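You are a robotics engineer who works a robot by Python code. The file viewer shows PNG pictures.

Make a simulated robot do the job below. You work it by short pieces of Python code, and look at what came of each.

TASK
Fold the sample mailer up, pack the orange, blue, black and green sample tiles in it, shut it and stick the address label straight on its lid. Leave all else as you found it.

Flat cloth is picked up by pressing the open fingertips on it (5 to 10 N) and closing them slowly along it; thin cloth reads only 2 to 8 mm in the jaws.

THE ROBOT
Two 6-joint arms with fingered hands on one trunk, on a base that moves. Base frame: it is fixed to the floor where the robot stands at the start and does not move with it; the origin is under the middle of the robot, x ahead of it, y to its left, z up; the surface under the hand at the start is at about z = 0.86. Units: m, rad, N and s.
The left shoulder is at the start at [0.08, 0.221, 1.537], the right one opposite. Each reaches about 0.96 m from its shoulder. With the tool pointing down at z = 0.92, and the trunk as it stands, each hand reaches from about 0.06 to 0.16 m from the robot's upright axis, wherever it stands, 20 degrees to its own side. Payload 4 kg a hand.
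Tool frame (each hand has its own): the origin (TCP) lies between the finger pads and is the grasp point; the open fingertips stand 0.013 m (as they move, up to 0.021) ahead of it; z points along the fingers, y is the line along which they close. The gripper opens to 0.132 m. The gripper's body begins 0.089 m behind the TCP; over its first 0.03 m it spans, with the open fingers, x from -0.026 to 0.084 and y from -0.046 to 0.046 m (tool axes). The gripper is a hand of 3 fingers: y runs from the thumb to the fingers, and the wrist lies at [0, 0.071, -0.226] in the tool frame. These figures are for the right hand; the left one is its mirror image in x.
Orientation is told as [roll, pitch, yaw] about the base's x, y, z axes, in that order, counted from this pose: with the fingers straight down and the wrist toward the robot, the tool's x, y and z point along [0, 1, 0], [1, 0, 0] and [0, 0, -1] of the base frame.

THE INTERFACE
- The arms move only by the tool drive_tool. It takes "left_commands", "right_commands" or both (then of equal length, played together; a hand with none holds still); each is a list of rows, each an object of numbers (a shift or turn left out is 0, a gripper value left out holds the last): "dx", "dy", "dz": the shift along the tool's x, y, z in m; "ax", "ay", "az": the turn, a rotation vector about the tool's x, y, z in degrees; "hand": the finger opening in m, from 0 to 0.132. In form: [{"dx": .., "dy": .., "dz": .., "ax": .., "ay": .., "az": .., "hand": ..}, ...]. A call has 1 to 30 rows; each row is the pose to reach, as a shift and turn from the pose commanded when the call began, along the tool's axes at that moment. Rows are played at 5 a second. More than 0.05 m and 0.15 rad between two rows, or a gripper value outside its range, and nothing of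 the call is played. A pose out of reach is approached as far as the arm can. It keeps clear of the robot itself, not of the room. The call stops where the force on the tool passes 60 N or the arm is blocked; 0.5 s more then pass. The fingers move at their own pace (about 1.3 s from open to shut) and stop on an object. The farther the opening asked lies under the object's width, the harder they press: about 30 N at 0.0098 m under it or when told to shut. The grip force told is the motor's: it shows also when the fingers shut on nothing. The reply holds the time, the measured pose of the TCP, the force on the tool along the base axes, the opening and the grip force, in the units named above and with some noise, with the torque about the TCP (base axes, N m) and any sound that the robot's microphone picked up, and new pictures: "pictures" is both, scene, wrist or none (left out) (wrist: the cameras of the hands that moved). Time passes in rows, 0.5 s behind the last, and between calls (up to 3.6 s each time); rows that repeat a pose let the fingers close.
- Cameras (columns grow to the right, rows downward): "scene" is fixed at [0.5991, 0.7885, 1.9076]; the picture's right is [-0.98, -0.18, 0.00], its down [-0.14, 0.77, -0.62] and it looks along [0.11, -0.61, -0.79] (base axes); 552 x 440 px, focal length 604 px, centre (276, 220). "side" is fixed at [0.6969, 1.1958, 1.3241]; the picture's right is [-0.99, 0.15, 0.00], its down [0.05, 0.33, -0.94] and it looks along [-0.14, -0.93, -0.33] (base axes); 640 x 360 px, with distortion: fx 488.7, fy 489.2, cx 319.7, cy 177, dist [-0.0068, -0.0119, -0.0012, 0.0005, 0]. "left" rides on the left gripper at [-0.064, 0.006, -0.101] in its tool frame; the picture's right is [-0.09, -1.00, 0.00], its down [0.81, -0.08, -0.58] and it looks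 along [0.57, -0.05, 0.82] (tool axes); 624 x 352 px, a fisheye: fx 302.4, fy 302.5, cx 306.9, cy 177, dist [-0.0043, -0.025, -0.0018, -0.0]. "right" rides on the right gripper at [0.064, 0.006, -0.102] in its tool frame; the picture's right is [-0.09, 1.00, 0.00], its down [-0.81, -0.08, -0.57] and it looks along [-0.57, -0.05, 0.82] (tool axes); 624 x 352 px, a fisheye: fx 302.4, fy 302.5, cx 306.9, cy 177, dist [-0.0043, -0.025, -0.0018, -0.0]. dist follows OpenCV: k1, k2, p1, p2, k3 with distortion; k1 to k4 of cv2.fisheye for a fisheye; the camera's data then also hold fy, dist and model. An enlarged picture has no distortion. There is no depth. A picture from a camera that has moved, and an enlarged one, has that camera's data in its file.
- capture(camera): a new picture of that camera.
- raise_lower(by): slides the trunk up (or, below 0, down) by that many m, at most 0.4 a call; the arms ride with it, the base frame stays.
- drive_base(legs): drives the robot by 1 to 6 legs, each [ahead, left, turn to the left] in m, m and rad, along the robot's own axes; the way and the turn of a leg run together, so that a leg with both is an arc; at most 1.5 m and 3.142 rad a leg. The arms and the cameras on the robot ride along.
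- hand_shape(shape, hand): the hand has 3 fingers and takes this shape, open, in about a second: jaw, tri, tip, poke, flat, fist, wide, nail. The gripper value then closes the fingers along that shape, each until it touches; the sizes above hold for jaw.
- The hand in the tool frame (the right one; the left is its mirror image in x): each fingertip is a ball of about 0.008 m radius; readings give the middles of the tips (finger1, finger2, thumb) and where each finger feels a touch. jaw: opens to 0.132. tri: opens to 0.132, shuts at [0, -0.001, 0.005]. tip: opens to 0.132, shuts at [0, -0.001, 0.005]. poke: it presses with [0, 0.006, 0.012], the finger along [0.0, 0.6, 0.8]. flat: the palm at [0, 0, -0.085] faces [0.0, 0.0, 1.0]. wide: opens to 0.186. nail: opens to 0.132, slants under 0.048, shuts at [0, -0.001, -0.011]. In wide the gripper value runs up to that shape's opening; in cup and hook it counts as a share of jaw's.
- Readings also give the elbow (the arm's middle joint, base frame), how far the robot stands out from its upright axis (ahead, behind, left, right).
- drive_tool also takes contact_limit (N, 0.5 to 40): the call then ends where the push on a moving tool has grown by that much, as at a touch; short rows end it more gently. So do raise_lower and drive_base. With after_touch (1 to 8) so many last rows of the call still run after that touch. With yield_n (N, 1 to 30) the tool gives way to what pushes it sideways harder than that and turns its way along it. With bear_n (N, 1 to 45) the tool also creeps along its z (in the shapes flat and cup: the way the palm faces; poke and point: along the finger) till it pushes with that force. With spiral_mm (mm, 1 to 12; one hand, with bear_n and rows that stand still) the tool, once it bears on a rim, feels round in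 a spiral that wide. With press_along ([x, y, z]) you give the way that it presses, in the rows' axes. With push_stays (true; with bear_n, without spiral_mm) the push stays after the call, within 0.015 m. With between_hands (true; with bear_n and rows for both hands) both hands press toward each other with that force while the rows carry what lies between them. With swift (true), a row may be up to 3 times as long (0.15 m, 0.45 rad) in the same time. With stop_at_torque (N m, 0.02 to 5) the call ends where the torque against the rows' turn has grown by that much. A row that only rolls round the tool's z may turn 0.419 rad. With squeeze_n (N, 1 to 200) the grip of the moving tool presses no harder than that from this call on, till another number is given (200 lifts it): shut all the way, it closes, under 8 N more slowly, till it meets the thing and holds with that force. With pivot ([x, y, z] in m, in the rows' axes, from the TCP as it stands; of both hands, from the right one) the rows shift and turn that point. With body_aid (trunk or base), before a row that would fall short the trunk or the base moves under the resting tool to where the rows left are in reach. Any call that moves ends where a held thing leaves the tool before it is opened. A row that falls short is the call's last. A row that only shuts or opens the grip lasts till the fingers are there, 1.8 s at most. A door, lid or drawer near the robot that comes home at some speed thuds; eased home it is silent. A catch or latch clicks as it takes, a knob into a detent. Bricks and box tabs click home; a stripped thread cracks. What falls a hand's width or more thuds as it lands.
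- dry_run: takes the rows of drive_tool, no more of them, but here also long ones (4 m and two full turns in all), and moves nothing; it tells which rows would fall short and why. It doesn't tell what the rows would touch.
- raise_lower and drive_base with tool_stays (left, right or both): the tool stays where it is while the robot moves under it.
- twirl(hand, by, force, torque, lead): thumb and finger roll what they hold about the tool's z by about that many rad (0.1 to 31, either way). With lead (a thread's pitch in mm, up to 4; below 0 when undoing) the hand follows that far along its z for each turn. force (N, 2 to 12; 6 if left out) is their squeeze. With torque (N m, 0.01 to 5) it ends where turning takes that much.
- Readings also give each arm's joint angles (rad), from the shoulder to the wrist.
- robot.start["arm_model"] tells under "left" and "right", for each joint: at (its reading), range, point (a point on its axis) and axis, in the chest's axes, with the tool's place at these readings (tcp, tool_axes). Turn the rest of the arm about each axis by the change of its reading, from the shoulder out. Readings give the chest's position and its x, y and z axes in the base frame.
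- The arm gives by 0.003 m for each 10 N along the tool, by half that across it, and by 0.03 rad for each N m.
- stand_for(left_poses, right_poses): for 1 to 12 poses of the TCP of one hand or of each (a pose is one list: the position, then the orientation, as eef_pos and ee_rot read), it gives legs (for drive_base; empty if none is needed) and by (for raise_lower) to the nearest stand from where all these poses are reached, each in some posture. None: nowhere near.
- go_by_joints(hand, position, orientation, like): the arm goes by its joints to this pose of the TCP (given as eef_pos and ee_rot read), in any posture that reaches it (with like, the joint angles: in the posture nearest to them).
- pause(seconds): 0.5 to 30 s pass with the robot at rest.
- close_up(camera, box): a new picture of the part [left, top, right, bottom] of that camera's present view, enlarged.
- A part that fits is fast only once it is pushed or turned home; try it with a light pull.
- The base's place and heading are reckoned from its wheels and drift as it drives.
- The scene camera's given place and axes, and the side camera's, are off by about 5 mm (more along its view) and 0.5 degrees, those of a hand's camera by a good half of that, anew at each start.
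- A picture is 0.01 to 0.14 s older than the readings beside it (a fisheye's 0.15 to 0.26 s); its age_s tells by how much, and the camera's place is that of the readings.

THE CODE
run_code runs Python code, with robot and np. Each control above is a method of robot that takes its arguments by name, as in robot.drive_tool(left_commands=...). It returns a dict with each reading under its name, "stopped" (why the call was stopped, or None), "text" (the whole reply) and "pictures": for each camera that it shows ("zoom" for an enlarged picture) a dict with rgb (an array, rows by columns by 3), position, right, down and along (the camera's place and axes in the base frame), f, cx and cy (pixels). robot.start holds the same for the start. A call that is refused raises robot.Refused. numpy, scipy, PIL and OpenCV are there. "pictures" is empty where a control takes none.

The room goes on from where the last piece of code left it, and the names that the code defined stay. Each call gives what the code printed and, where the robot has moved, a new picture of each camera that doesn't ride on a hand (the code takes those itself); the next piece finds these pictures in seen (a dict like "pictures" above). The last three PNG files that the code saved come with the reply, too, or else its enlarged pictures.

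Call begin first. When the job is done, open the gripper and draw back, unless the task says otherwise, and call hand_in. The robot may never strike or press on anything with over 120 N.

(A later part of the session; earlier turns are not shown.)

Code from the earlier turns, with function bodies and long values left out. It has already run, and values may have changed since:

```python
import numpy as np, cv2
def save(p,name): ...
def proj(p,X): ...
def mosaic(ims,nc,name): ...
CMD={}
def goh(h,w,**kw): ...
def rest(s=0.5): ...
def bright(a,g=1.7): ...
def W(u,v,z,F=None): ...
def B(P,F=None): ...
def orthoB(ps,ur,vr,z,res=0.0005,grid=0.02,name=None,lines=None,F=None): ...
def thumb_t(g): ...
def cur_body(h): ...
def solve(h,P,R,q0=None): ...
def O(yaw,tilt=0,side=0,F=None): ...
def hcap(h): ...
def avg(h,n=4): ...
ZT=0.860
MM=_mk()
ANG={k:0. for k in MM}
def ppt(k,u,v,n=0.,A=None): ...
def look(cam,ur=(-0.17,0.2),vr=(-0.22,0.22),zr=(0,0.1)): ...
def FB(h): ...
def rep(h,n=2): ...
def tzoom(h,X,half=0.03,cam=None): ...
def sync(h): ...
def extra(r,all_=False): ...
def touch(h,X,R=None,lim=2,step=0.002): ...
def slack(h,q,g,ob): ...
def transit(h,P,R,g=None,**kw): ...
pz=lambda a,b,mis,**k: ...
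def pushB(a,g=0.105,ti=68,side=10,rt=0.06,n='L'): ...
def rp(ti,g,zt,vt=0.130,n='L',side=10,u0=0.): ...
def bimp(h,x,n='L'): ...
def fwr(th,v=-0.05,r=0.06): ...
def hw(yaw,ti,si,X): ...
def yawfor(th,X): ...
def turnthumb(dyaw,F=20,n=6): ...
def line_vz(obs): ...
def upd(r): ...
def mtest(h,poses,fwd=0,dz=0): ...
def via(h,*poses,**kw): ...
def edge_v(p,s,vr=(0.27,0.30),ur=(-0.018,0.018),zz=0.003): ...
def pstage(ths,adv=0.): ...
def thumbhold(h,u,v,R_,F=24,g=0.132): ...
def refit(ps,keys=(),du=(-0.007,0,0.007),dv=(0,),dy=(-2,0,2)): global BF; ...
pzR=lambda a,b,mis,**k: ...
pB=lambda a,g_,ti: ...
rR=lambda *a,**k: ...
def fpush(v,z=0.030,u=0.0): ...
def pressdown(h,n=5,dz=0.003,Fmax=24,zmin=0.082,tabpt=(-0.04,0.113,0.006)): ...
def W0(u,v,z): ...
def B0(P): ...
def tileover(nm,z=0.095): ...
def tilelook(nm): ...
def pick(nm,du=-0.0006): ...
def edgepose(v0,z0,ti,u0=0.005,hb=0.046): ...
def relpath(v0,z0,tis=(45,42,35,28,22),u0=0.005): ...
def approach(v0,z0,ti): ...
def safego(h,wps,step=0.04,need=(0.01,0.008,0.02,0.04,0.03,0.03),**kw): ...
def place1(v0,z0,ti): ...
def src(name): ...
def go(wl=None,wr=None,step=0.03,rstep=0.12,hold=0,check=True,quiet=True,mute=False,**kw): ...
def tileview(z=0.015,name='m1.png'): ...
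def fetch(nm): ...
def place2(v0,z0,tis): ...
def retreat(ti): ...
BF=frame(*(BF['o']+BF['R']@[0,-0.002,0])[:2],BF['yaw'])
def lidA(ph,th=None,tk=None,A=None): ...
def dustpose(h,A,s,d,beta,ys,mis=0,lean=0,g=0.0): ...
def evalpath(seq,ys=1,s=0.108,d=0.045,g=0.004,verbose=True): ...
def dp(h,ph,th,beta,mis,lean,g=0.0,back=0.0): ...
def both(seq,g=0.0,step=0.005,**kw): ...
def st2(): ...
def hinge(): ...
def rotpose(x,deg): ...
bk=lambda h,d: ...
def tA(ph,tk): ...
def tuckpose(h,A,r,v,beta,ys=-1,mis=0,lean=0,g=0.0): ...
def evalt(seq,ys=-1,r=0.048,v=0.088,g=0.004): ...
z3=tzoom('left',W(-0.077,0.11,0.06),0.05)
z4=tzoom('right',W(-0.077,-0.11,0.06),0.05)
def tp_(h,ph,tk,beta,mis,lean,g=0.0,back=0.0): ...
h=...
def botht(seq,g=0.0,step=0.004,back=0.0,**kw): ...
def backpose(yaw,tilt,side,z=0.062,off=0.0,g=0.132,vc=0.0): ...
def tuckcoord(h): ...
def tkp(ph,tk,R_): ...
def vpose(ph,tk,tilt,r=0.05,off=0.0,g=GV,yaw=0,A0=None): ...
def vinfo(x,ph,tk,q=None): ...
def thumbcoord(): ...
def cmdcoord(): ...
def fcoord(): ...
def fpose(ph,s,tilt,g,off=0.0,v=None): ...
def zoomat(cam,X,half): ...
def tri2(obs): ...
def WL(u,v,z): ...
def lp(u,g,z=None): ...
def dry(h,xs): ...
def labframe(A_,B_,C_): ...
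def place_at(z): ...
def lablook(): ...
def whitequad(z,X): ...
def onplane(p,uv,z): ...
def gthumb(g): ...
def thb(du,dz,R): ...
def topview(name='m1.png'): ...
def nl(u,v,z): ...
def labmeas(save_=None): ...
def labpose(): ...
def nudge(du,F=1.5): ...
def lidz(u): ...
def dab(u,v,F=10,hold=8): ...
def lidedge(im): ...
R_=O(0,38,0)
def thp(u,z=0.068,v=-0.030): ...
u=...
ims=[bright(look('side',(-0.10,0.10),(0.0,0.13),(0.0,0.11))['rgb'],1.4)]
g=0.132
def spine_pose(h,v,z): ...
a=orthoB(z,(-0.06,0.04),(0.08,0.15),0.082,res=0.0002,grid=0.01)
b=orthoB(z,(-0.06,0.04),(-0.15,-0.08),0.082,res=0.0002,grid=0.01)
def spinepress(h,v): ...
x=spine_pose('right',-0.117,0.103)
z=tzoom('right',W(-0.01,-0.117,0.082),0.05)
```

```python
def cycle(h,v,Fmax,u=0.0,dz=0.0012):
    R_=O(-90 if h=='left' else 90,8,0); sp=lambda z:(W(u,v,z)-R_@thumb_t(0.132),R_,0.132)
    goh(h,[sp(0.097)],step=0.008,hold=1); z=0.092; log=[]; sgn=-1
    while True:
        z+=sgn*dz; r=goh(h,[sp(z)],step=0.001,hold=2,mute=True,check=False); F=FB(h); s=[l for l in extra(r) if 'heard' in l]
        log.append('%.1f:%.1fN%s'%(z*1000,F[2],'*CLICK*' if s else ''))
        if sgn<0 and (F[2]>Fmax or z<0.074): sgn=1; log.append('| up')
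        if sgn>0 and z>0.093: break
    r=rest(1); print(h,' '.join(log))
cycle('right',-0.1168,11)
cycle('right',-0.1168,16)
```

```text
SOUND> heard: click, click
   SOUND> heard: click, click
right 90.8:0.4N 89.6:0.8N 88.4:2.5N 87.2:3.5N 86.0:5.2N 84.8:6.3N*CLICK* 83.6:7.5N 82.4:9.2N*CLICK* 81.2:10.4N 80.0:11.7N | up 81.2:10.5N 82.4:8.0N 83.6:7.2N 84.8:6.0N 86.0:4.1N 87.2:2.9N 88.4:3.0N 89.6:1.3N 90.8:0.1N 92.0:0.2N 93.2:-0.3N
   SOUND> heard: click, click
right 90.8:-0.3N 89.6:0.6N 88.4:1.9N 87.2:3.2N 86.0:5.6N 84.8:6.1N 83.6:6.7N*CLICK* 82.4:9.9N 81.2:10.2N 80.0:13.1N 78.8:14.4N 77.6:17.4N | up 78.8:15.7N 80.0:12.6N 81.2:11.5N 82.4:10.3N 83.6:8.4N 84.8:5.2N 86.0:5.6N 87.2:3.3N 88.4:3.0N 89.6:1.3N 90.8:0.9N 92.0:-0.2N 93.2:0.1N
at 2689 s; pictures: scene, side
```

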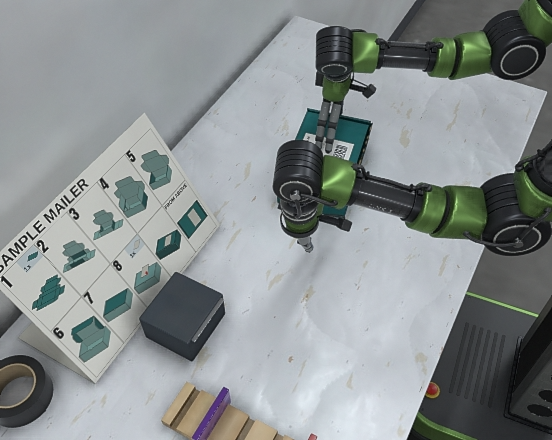

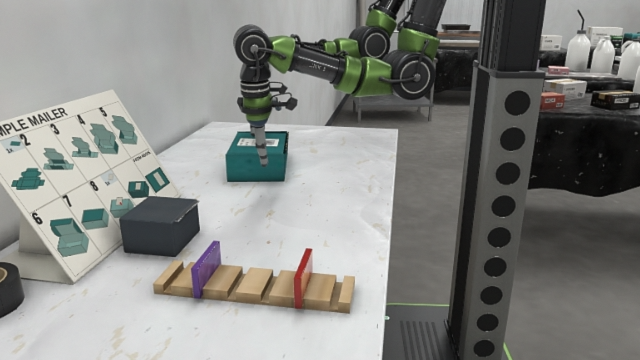

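```python
for k in ('feR','beR','feL'): print(k,MM[k])
for th in (90,88,86,84):
    A=dict(ANG,front=th); V=np.array([ppt('feR',a/1000,b/1000,0,A) for a,b in MM['feR'][3]]); print(th,np.round(V[:,[0,2]]*1000,1).tolist())
P=CMD['right'][0]; goh('right',[(P+[0,0,0.02],)],step=0.006)
ob=cur_body('right')
for yaw,ti,uu in ((-35,75,-0.15),(-35,65,-0.15),(-35,75,-0.18),(-35,85,-0.17),(-25,75,-0.16)):
    R_=O(yaw,ti,0); camp=np.array([-0.064,0.006,-0.101]); P=W(uu-0.10,-0.118,0.115)-R_@camp; q=solve('left',P,R_)
    print(yaw,ti,uu,np.round(B(P),3),None if q is None else (np.round(slack('left',q,0.132,ob),3),np.round(q,2),dry('left',[(P,R_,0.132)])[:60]))
```

```text
feR ('front', (0, -118.5), (0, -1), [(-80, -118.5), (-80, -186), (-84, -190), (-137, -190), (-149.5, -166), (-152.5, -118.5)])
beR ('back', (0, -118.5), (0, -1), [(80, -118.5), (80, -186), (84, -190), (137, -190), (149.5, -166), (152.5, -118.5)])
feL ('front', (0, 118.5), (0, 1), [(-80, 118.5), (-80, 186), (-84, 190), (-137, 190), (-149.5, 166), (-152.5, 118.5)])
90 [[-77.0, 4.5], [-9.5, 4.5], [-5.5, 8.5], [-5.5, 61.5], [-29.5, 74.0], [-77.0, 77.0]]
88 [[-77.1, 4.5], [-9.6, 6.9], [-5.8, 11.0], [-7.6, 64.0], [-32.1, 75.6], [-79.6, 77.0]]
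86 [[-77.2, 4.5], [-9.9, 9.2], [-6.2, 13.5], [-9.9, 66.3], [-34.7, 77.1], [-82.3, 76.8]]
84 [[-77.3, 4.5], [-10.2, 11.5], [-6.6, 15.9], [-12.2, 68.6], [-37.3, 78.6], [-84.9, 76.6]]
-35 75 -0.15 [-0.135 -0.121  0.083] (array([0.002, 0.06 , 0.433, 0.058, 0.122, 0.925]), array([-0.94, -0.15,  0.  ,  1.57, -0.31, -0.87,  0.56]), 'every row is in reach')
-35 65 -0.15 [-0.14  -0.117  0.067] (array([-0.011,  0.048,  0.428,  0.037,  0.123,  0.937]), array([-0.92, -0.12,  0.  ,  1.58, -0.19, -1.07,  0.46]), 'every row is in reach')
-35 75 -0.18 [-0.165 -0.121  0.083] (array([0.002, 0.083, 0.438, 0.063, 0.118, 0.839]), array([-1.03, -0.19,  0.  ,  1.6 , -0.36, -0.9 ,  0.66]), 'every row is in reach')
-35 85 -0.17 [-0.151 -0.123  0.1  ] (array([0.017, 0.065, 0.437, 0.084, 0.118, 0.845]), array([-1.02, -0.19,  0.  ,  1.55, -0.55, -0.71,  0.8 ]), 'every row is in reach')
-25 75 -0.16 [-0.146 -0.101  0.083] (array([0.002, 0.073, 0.441, 0.056, 0.116, 0.829]), array([-1.04, -0.16,  0.  ,  1.58, -0.46, -0.97,  0.87]), 'every row is in reach')
at 2691 s; pictures: scene, side
```

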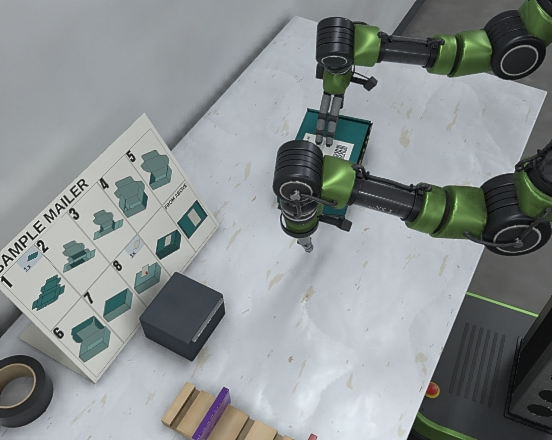

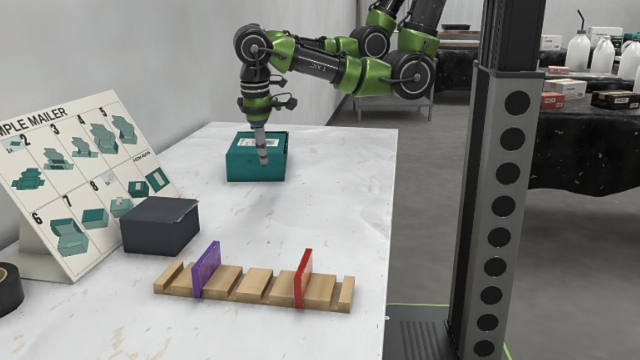

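```python
R_=O(-35,86,0); camp=np.array([-0.064,0.006,-0.101]); P=W(-0.255,-0.116,0.118)-R_@camp
transit('left',P+[0,0,0.06],O(-35,70,0),0.132); safego('left',[(P,R_,0.132)],step=0.012,hold=1,need=(0.008,0.008,0.02,0.04,0.03,0.03)); rest()
def endview(v=-0.117): return tzoom('left',W(-0.077,v,0.078),0.016)
h='right'; Rr_=O(90,8,0); sp=lambda z:(W(0,-0.1168,z)-Rr_@thumb_t(0.132),Rr_,0.132)
goh(h,[sp(0.097)],step=0.008,hold=1); rest(); vs=[endview()]; 
for z in (0.0865,0.0835,0.080,0.0865,0.097):
    r=goh(h,[sp(z)],step=0.001,hold=3,mute=True,check=False); print(z,np.round(FB(h),1),extra(r)); vs.append(endview())
mosaic([bright(v['rgb'],1.5) for v in vs],3,'m1.png'); save(hcap('left'),'m2.png')
```

```text
Traceback (most recent call last):
  File "code286", line 2, in <module>
    transit('left',P+[0,0,0.06],O(-35,70,0),0.132); safego('left',[(P,R_,0.132)],step=0.012,hold=1,need=(0.008,0.008,0.02,0.04,0.03,0.03)); rest()
    ~~~~~~~^^^^^^^^^^^^^^^^^^^^^^^^^^^^^^^^^^^^^^^
RuntimeError: target in collision [ 0.085  0.063  0.428 -0.019  0.123  0.706]
at 2691 s; pictures: none, as the robot has not moved
```

```python
transit('left',W(-0.13,0.06,0.15),O(-35,75,0),0.132)
safego('left',[(W(-0.155,-0.03,0.125),O(-35,84,0),0.132),(P,R_,0.132)],step=0.015,hold=1,need=(0.008,0.008,0.02,0.035,0.03,0.03)); rest()
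def endview(v=-0.117): return tzoom('left',W(-0.077,v,0.078),0.016)
h='right'; Rr_=O(90,8,0); sp=lambda z:(W(0,-0.1168,z)-Rr_@thumb_t(0.132),Rr_,0.132)
safego(h,[sp(0.097)],step=0.008,hold=1,need=(0.008,0.002,0.02,0.03,0.03,0.0)); rest(); vs=[endview()]; 
for z in (0.0865,0.0835,0.080,0.0865,0.097):
    r=goh(h,[sp(z)],step=0.001,hold=3,mute=True,check=False); print(z,np.round(FB(h),1),extra(r)); vs.append(endview())
mosaic([bright(v['rgb'],1.5) for v in vs],3,'m1.png'); save(hcap('left'),'m2.png')
```

```text
0.0865 [-0.5 -0.2  3.2] []
0.0835 [-1.4  0.6  7.2] []
   SOUND> heard: click, click
0.08 [-1.3  0.7 14. ] ['heard: click, click']
0.0865 [-0.2 -0.5  5.1] []
   SOUND> heard: click, click
0.097 [-0.1 -0.2  0.2] ['heard: click, click']
at 2717 s; pictures: scene, side, m1.png, m2.png
```

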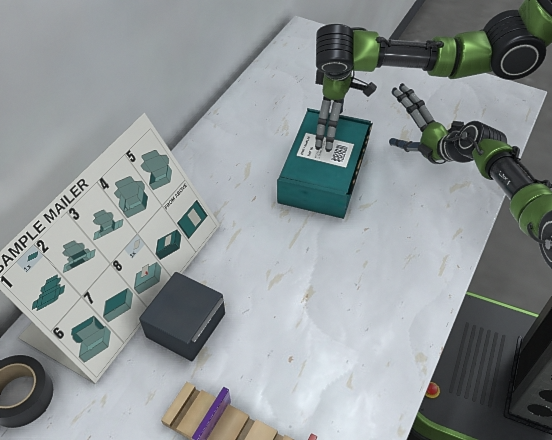

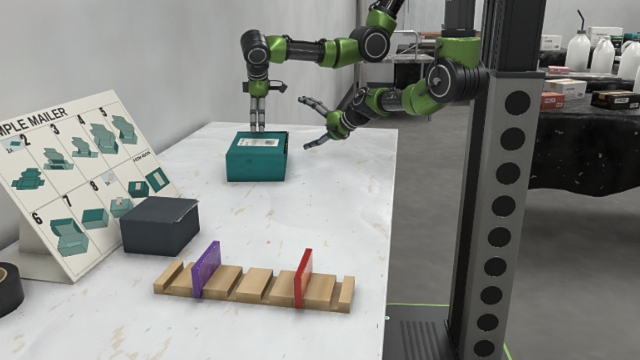

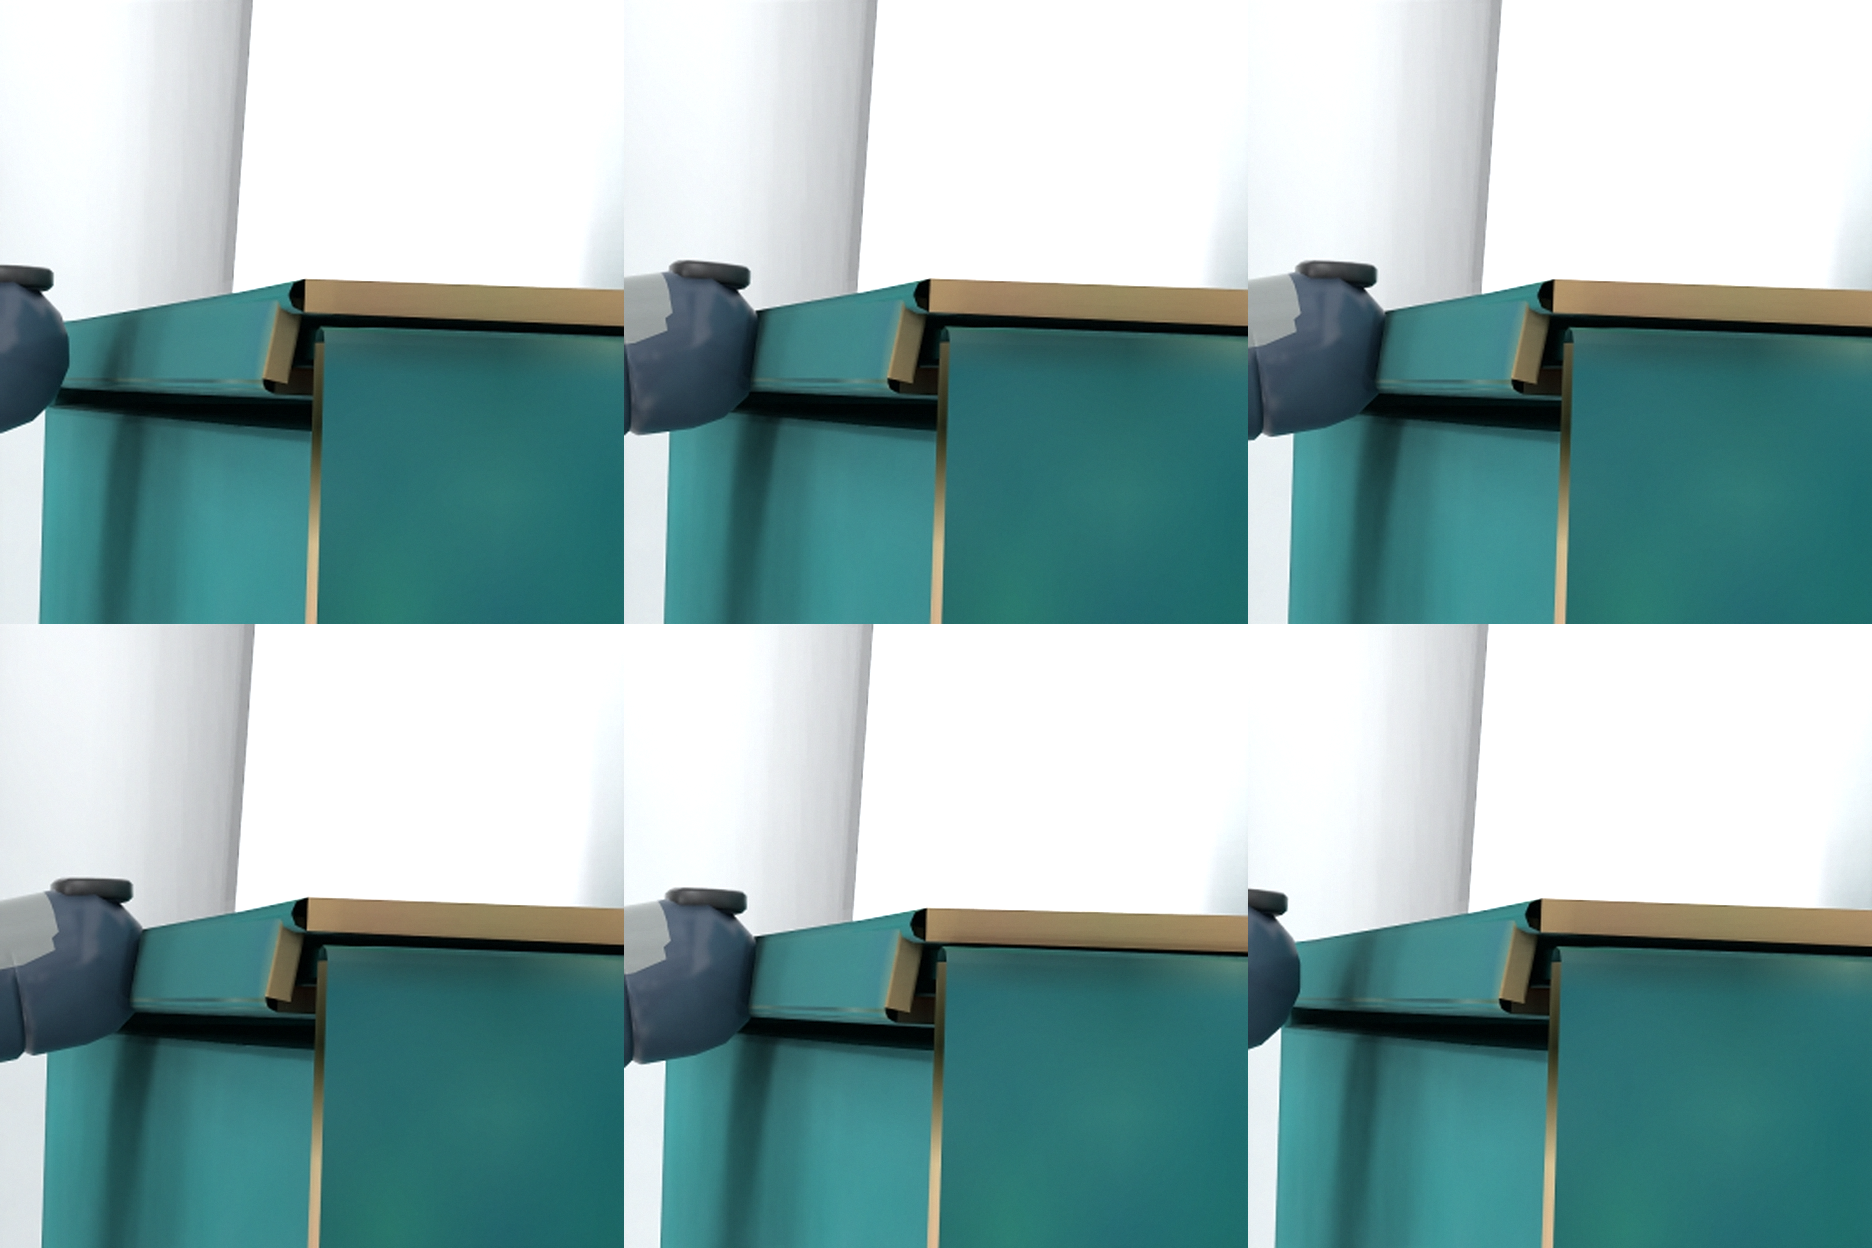

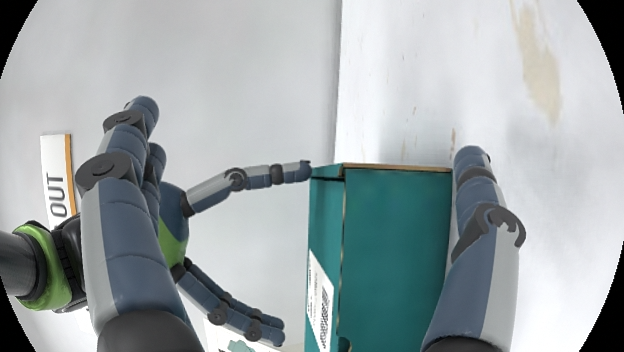

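```python
vr0=endview()
goh('right',[(CMD['right'][0]+[0,0,0.025],)],step=0.01)
PL=P+BF['R']@[0,0.232,0]
try:
    safego('left',[(PL,R_,0.132)],step=0.025,hold=1,need=(0.008,0.008,0.02,0.03,0.03,0.03))
except Exception as e: print('ERR',str(e)[:300])
rest(); vl0=endview(0.117)
def rect(z,vc):
    vs=np.arange(vc+0.012,vc-0.012,-0.00005); zs_=np.arange(0.090,0.066,-0.00005); Z,V=np.meshgrid(zs_,vs,indexing='ij')
    Pw=np.stack([np.full_like(V,-0.0745),V,Z+ZT],-1)@BF['R'].T+BF['o']; uv=proj(z,Pw).astype(np.float32)
    return bright(cv2.remap(z['rgb'],uv[...,0],uv[...,1],cv2.INTER_CUBIC),1.5)
mosaic([rect(vl0,0.117),rect(vr0,-0.117)],2,'m1.png')
```

```text
at 2721 s; pictures: scene, side, m1.png
```

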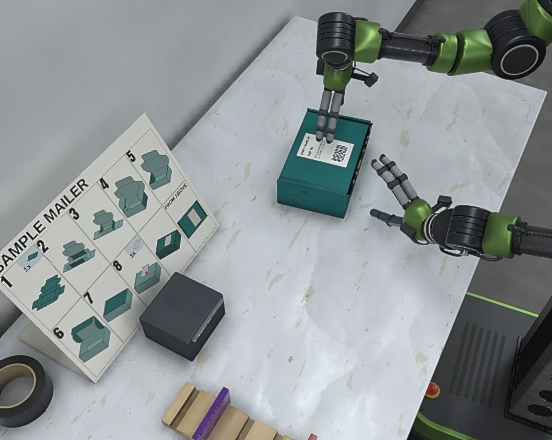

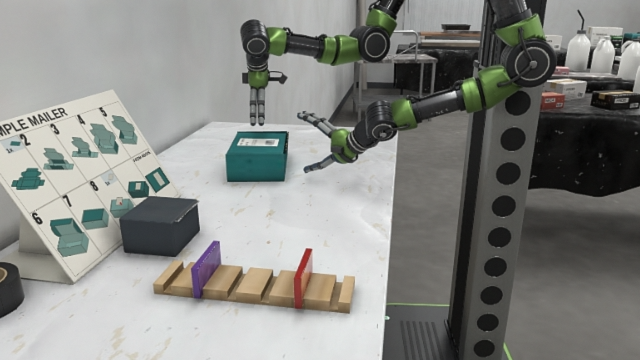

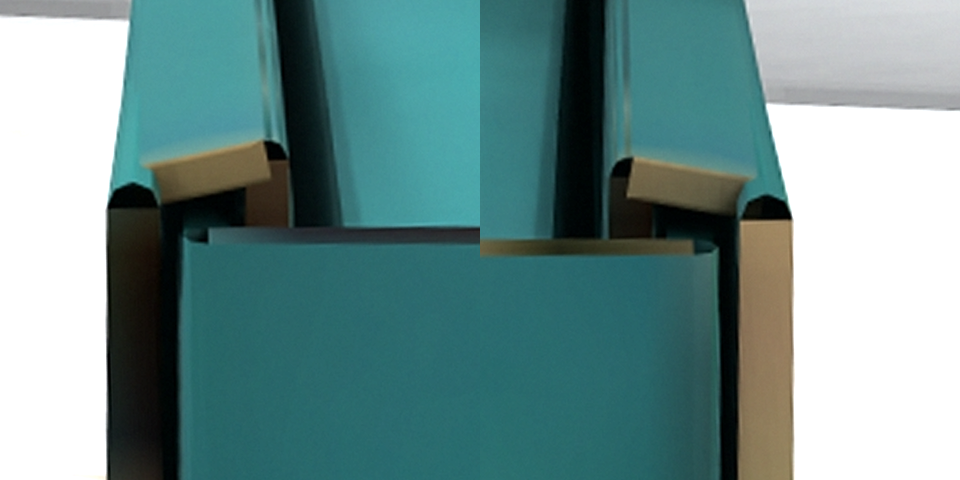

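```python
def rect2(z,vc,uo):
    vs=np.arange(vc+0.014,vc-0.014,-0.00006); zs_=np.arange(0.092,0.066,-0.00006); Z,V=np.meshgrid(zs_,vs,indexing='ij')
    Pw=np.stack([np.full_like(V,uo),V,Z+ZT],-1)@BF['R'].T+BF['o']; uv=proj(z,Pw).astype(np.float32)
    return bright(cv2.remap(z['rgb'],uv[...,0],uv[...,1],cv2.INTER_CUBIC),1.5)
print(np.round(B(z3['position']),3),np.round(B(z4['position']),3))
mosaic([rect2(z3,0.117,-0.084),rect2(z4,-0.117,-0.084),rect2(vl0,0.117,-0.0745),rect2(vr0,-0.117,-0.0745)],2,'m1.png')
```

```text
[-0.252  0.157  0.123] [-0.253 -0.157  0.118]
at 2721 s; pictures: m1.png
```

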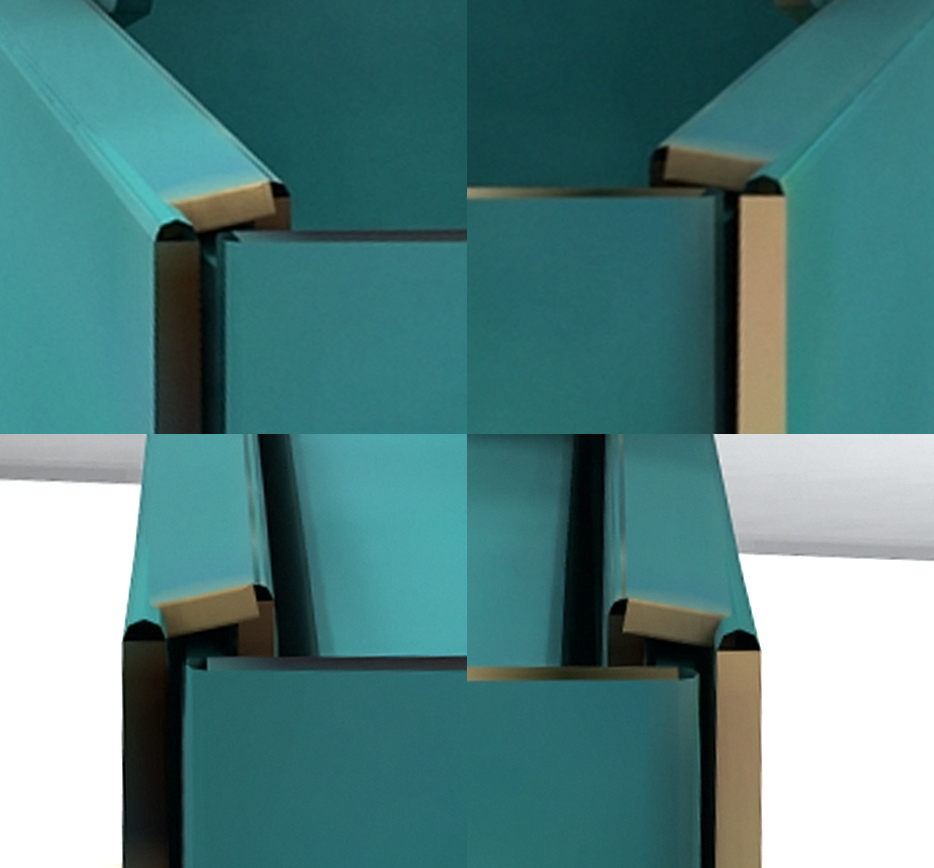

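```python
safego('left',[(P,R_,0.132)],step=0.025,hold=1,need=(0.008,0.008,0.02,0.03,0.03,0.03)); rest()
def wallpos(vc=-0.117):
    z=endview(vc); im=rect(z,vc).astype(float); sg=1 if vc<0 else -1
    row=im[380:440].mean(0); row=row if sg>0 else row[::-1]; s=row.sum(1); d=np.gradient(cv2.GaussianBlur(s[:,None],(1,7),1.5).ravel())
    dk=120+int(s[120:400].argmin()); outer=dk+45+int(np.abs(d[dk+45:dk+120]).argmax()); fw=dk-40+int(d[dk-40:dk].argmin())
    return (outer-fw)*0.05,outer*0.05,im.astype(np.uint8)
def rock(h,v,seq,z=0.0865):
    Rr=O(-90 if h=='left' else 90,8,0); sg=1 if h=='left' else -1; sp=lambda zz,dv:(W(0,v+sg*dv,zz)-Rr@thumb_t(0.132),Rr,0.132)
    goh(h,[sp(0.097,0)],step=0.008,hold=1); print('rest gap %.2f outer %.2f'%wallpos()[:2] if h=='right' else '')
    for zz,dv in seq:
        r=goh(h,[sp(zz,dv/1000)],step=0.0006,hold=2,mute=True,check=False); F=FB(h)
        print('z %.1f out %+.1f  Fv %+.1f Fz %.1f'%(zz*1000,dv,-sg*F[1],F[2]),'gap %.2f outer %.2f'%wallpos()[:2] if h=='right' else '','CLICK' if any('heard' in l for l in extra(r)) else '')
seq=[(0.087,0)]+[(0.087,d) for d in (0.7,1.4,2.1,1.4,0.7,0,-0.7,-1.4,-2.1,-1.4,-0.7,0,0.7,1.4,2.1)]+[(0.090,2.1),(0.097,2.1)]
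rock('right',-0.1168,seq); save(wallpos()[2],'m1.png')
```

```text
rest gap 3.65 outer 14.85
z 87.0 out +0.0  Fv +0.5 Fz 2.6 gap 3.65 outer 15.05 
z 87.0 out +0.7  Fv +0.0 Fz 2.9 gap 3.65 outer 14.85 
z 87.0 out +1.4  Fv +0.5 Fz 3.8 gap 3.70 outer 14.85 
z 87.0 out +2.1  Fv +0.7 Fz 3.5 gap 3.65 outer 14.70 
z 87.0 out +1.4  Fv +1.2 Fz 3.7 gap 3.70 outer 14.95 
z 87.0 out +0.7  Fv +0.5 Fz 2.9 gap 3.65 outer 14.75 
z 87.0 out +0.0  Fv -0.2 Fz 3.0 gap 3.65 outer 14.90 
z 87.0 out -0.7  Fv -0.1 Fz 2.4 gap 3.65 outer 14.80 
   SOUND> heard: click, click
z 87.0 out -1.4  Fv -0.8 Fz 4.2 gap 3.05 outer 14.15 CLICK
z 87.0 out -2.1  Fv -1.8 Fz 3.5 gap 3.05 outer 14.20 
z 87.0 out -1.4  Fv -1.7 Fz 2.9 gap 3.05 outer 14.05 
z 87.0 out -0.7  Fv -1.5 Fz 3.5 gap 3.05 outer 14.15 
z 87.0 out +0.0  Fv -0.8 Fz 3.9 gap 3.05 outer 14.15 
z 87.0 out +0.7  Fv -0.3 Fz 2.8 gap 3.10 outer 14.25 
z 87.0 out +1.4  Fv +0.7 Fz 3.9 gap 3.70 outer 15.05 
z 87.0 out +2.1  Fv +0.7 Fz 3.6 gap 3.70 outer 14.70 
z 90.0 out +2.1  Fv +0.2 Fz 0.9 gap 3.65 outer 14.70 
z 97.0 out +2.1  Fv +0.0 Fz -0.0 gap 3.65 outer 14.80
at 2749 s; pictures: scene, side, m1.png
```

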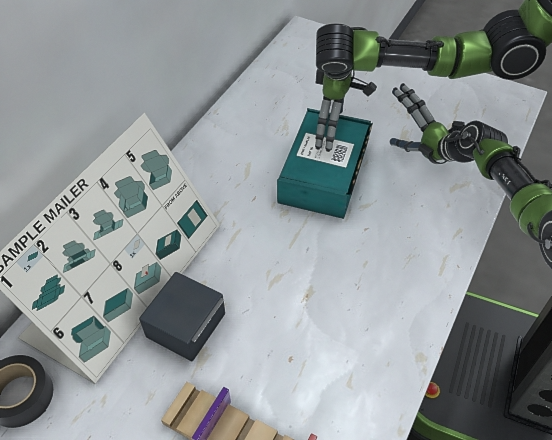

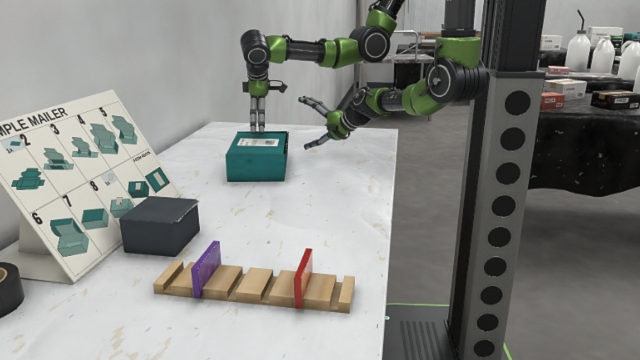

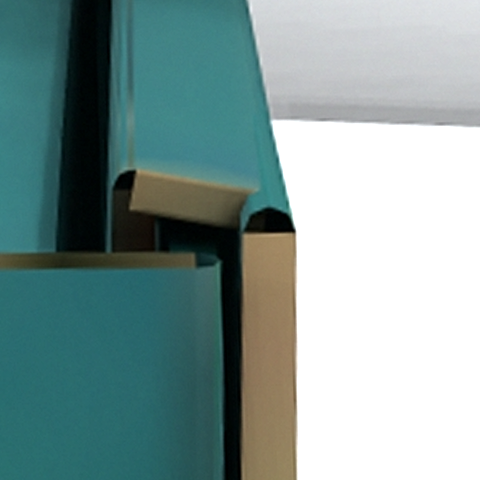

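```python
def seat(h,v0,Fmax=28,view=None):
    Rr=O(-90 if h=='left' else 90,8,0); sg=1 if h=='left' else -1; ims=[]
    sp=lambda zz,v,u=0.0:(W(u,v,zz)-Rr@thumb_t(0.132),Rr,0.132)
    goh(h,[sp(0.097,v0)],step=0.006,hold=1); z=0.090; v=v0; u=0.0; hist=[]
    if view: ims.append(view())
    for k in range(14):
        z-=0.002; r=goh(h,[sp(z,v,u)],step=0.001,hold=2,mute=True,check=False); hist.append((z,v,u)); P_,T,F=avg(h,1); F=F@BF['R']; Tb=B(T[2])
        print('z %.1f thumb v %.1f z %.1f F'%(z*1000,Tb[1]*1000,Tb[2]*1000),np.round(F,1),'CLICK' if any('heard' in l for l in extra(r)) else '')
        if view and k%2==1: ims.append(view())
        v+=np.clip(F[1]*0.0004,-0.001,0.001); u+=np.clip(F[0]*0.0003,-0.001,0.001)
        if r['stopped'] or F[2]>Fmax or abs(F[1])>6: break
    rest(1)
    if view: ims.append(view())
    r=goh(h,[sp(*x) for x in hist[::-1]]+[sp(0.097,v0)],step=0.002,hold=1,mute=True,check=False); print('release',extra(r)); rest()
    if view: ims.append(view())
    return ims
ims=seat('right',-0.1143,28,lambda:rect(endview(),-0.117)[60:330,60:400])
mosaic(ims,4,'m1.png')
```

```text
z 88.0 thumb v -113.6 z 91.5 F [-0.1  0.5  2.6] 
z 86.0 thumb v -112.5 z 88.9 F [0.1 1.1 4.7] 
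   SOUND> heard: click, click
z 84.0 thumb v -112.5 z 88.0 F [-0.6  0.6  7.5] CLICK
z 82.0 thumb v -113.3 z 88.4 F [-1.3  1.   9.7] 
z 80.0 thumb v -115.6 z 88.2 F [-0.2  0.9 11.2] 
z 78.0 thumb v -110.9 z 89.1 F [-1.5  1.9 14.5] 
z 76.0 thumb v -112.7 z 88.8 F [-0.6  2.1 18. ] 
z 74.0 thumb v -110.3 z 88.4 F [-0.1  1.1 20.9] 
z 72.0 thumb v -110.4 z 88.4 F [ 0.2 -0.1 22.9] 
z 70.0 thumb v -111.9 z 86.6 F [ 0.4  0.5 25.8] 
z 68.0 thumb v -112.4 z 87.1 F [-1.4  1.1 28.2] 
release []
at 2776 s; pictures: scene, side, m1.png
```

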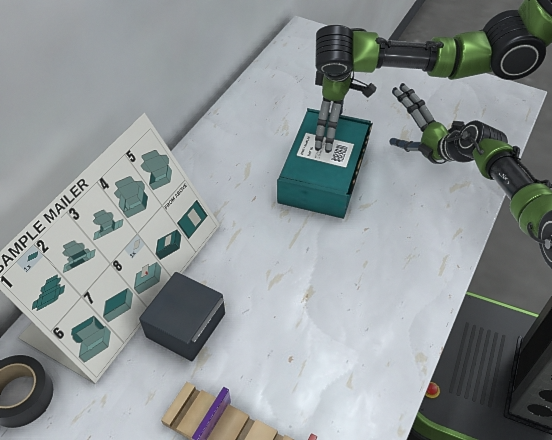

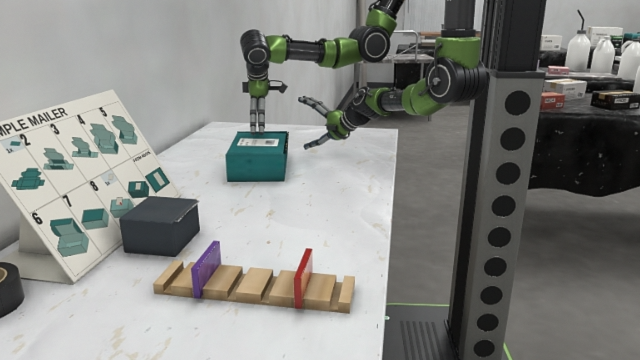

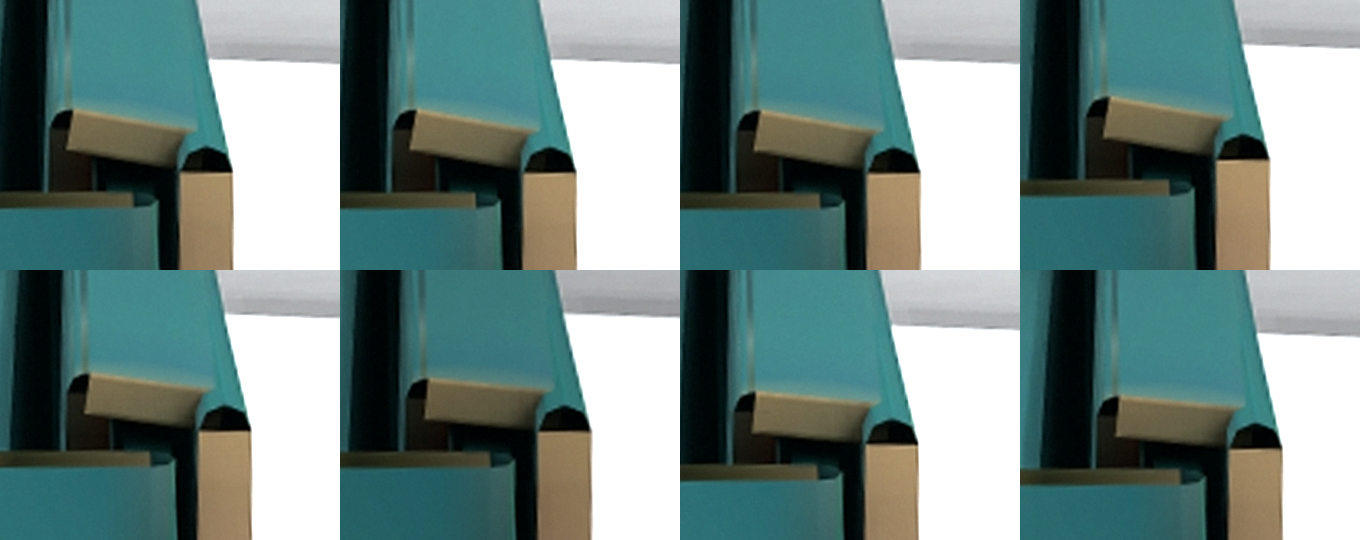

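```python
cycle('right',-0.1158,11,dz=0.002)
goh('right',[(CMD['right'][0]+[0,0,0.03],O(90,16,-3))],step=0.012)
transit('right',W(-0.09,-0.26,0.19),O(100,45,0),0.132)
safego('left',[(W(-0.155,0.0,0.125),O(-35,84,0),0.132),(W(-0.13,0.10,0.16),O(-45,70,0),0.132)],step=0.02,need=(0.008,0.008,0.02,0.03,0.03,0.03))
x=spine_pose('left',0.1145,0.103); transit('left',x[0]+[0,0,0.04],O(-90,16,3),0.132); goh('left',[x],step=0.015,hold=1); rest()
RR=O(35,86,0); PR=W(-0.255,0.116,0.118)-RR@np.array([0.064,0.006,-0.102]); q=solve('right',PR,RR); print(None if q is None else np.round(slack('right',q,0.132,cur_body('left')),3))
transit('right',W(-0.14,-0.10,0.15),O(35,75,0),0.132)
safego('right',[(W(-0.155,0.0,0.125),O(35,84,0),0.132),(PR,RR,0.132)],step=0.015,hold=1,need=(0.008,0.008,0.02,0.03,0.03,0.03)); rest()
z=tzoom('left',W(-0.01,0.117,0.082),0.05); a=orthoB(z,(-0.06,0.04),(0.08,0.15),0.082,res=0.0002,grid=0.01)
lview=lambda:rect(tzoom('right',W(-0.077,0.117,0.078),0.016),0.117)[60:330,60:400]
mosaic([bright(a,1.5),lview()],2,'m1.png')
```

```text
right 90.0:0.7N 88.0:1.5N 86.0:3.5N 84.0:6.7N 82.0:11.3N | up 84.0:7.5N 86.0:5.4N 88.0:2.3N 90.0:1.4N 92.0:0.3N 94.0:-0.0N
[0.022 0.048 0.321 0.071 0.129 0.856]
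at 2812 s; pictures: scene, side, m1.png
```

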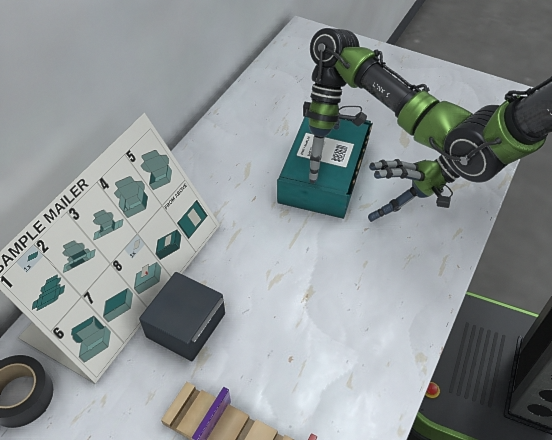

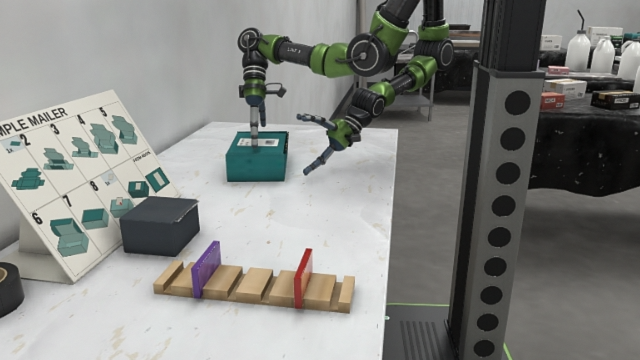

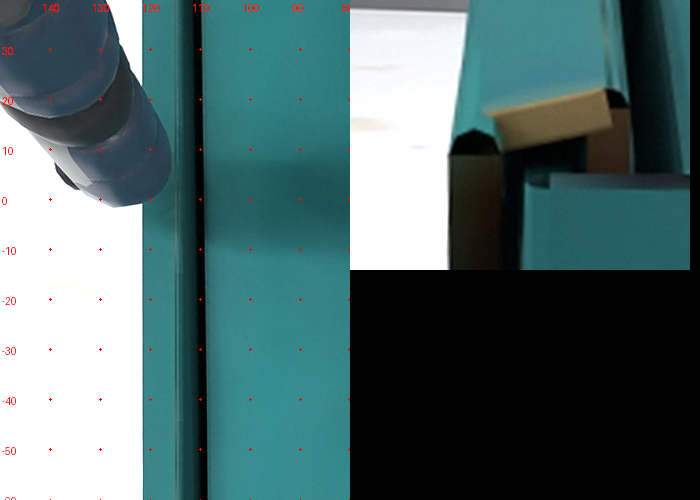

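```python
ims=seat('left',0.1148,28,lview)
mosaic(ims,4,'m1.png')
```

```text
z 88.0 thumb v 112.5 z 89.7 F [0.6 0.1 1.7] 
z 86.0 thumb v 114.8 z 90.2 F [-0.1 -0.1  3.7] 
z 84.0 thumb v 112.8 z 89.2 F [-0.3 -0.   7.5] 
   SOUND> heard: click, click
z 82.0 thumb v 116.4 z 88.8 F [ 0.1 -1.1 10.7] CLICK
z 80.0 thumb v 115.0 z 87.7 F [-1.  -0.9 13.4] 
z 78.0 thumb v 114.5 z 87.4 F [-0.2 -0.7 16.4] 
z 76.0 thumb v 113.7 z 87.9 F [ 0.2 -0.3 18.2] 
z 74.0 thumb v 113.7 z 87.5 F [-0.7 -0.8 22. ] 
z 72.0 thumb v 114.3 z 85.9 F [-0.8 -1.3 23.6] 
z 70.0 thumb v 113.3 z 85.0 F [ 0.5  0.1 25.3] 
z 68.0 thumb v 112.9 z 86.8 F [-0.1 -0.4 28.1] 
release []
at 2840 s; pictures: scene, side, m1.png
```

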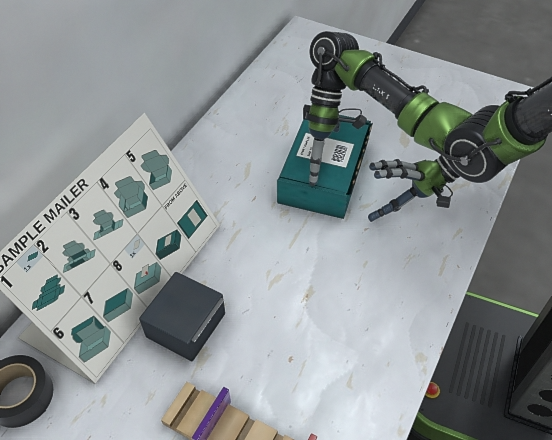

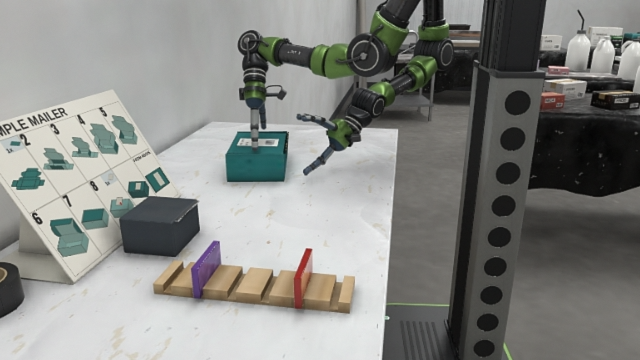

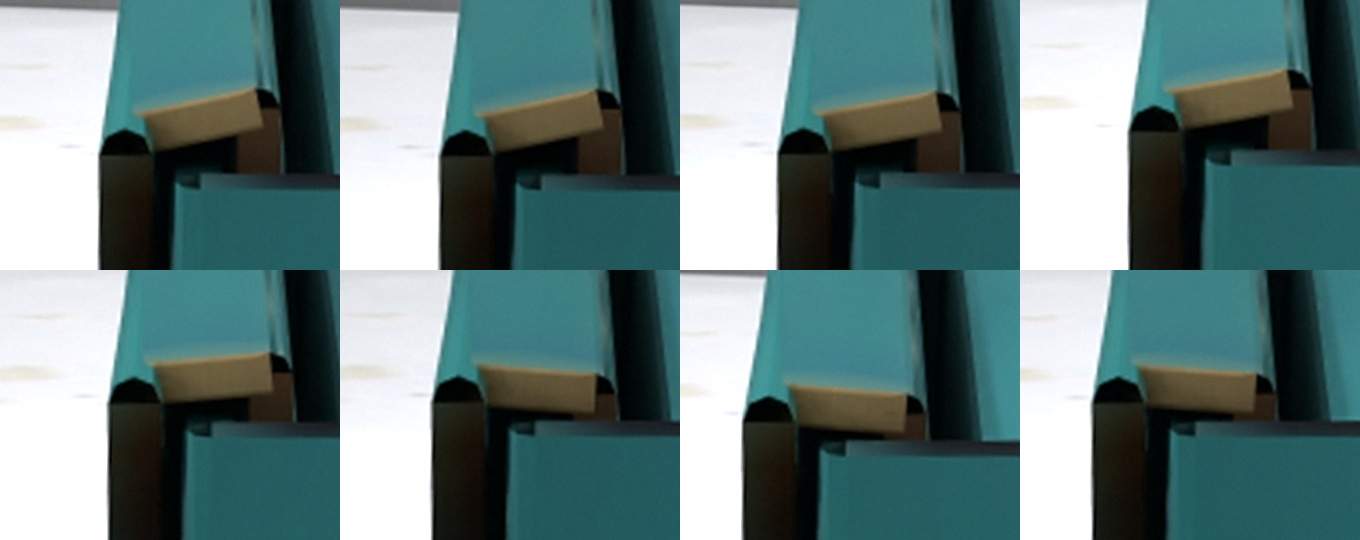

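```python
cycle('left',0.1160,10,dz=0.002); iL=lview()
goh('left',[(CMD['left'][0]+[0,0,0.03],O(-90,16,3))],step=0.012)
transit('left',W(-0.05,0.27,0.17),O(-100,45,0),0.132)
safego('right',[(W(-0.155,0.0,0.125),O(35,84,0),0.132),(W(-0.13,-0.10,0.16),O(45,70,0),0.132)],step=0.02,need=(0.008,0.008,0.02,0.03,0.03,0.03))
x=spine_pose('right',-0.1150,0.103); transit('right',x[0]+[0,0,0.04],O(90,16,-3),0.132); goh('right',[x],step=0.015,hold=1); rest()
R_=O(-35,86,0); P=W(-0.255,-0.116,0.118)-R_@np.array([-0.064,0.006,-0.101])
transit('left',W(-0.14,0.10,0.15),O(-35,75,0),0.132)
safego('left',[(W(-0.155,-0.0,0.125),O(-35,84,0),0.132),(P,R_,0.132)],step=0.015,hold=1,need=(0.008,0.008,0.02,0.03,0.03,0.03)); rest()
z=tzoom('right',W(-0.01,-0.117,0.082),0.05); a=orthoB(z,(-0.06,0.04),(-0.15,-0.08),0.082,res=0.0002,grid=0.01); save(bright(a,1.5),'m2.png')
rview=lambda:rect(endview(),-0.117)[60:330,60:400]
ims=seat('right',-0.1152,29,rview); mosaic(ims+[iL],5,'m1.png')
```

```text
left 90.0:0.3N 88.0:1.6N 86.0:3.4N 84.0:5.5N 82.0:8.8N 80.0:11.9N | up 82.0:8.7N 84.0:7.7N 86.0:2.6N 88.0:1.0N 90.0:0.3N 92.0:-0.2N 94.0:0.2N
z 88.0 thumb v -115.3 z 89.7 F [-0.3  0.   3. ] 
z 86.0 thumb v -114.9 z 87.8 F [-0.2 -0.4  4.4] 
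z 84.0 thumb v -114.6 z 87.5 F [-0.6 -0.2  7.2] 
z 82.0 thumb v -114.7 z 87.9 F [-1.2  1.2 10.2] 
z 80.0 thumb v -115.0 z 87.2 F [-0.7  0.8 12.8] 
z 78.0 thumb v -117.7 z 87.5 F [-1.2  1.1 16. ] 
z 76.0 thumb v -117.6 z 87.1 F [-1.3 -0.1 17.2] 
z 74.0 thumb v -115.6 z 89.0 F [-1.2  0.9 21.6] 
z 72.0 thumb v -116.2 z 88.2 F [-0.7 -0.1 23.3] 
z 70.0 thumb v -115.2 z 87.9 F [ 0.3 -0.6 26.1] 
z 68.0 thumb v -115.8 z 86.9 F [ 0.1  1.2 28.2] 
z 66.0 thumb v -114.9 z 86.1 F [-0.   0.1 30.3] 
release []
at 2909 s; pictures: scene, side, m2.png, m1.png
```

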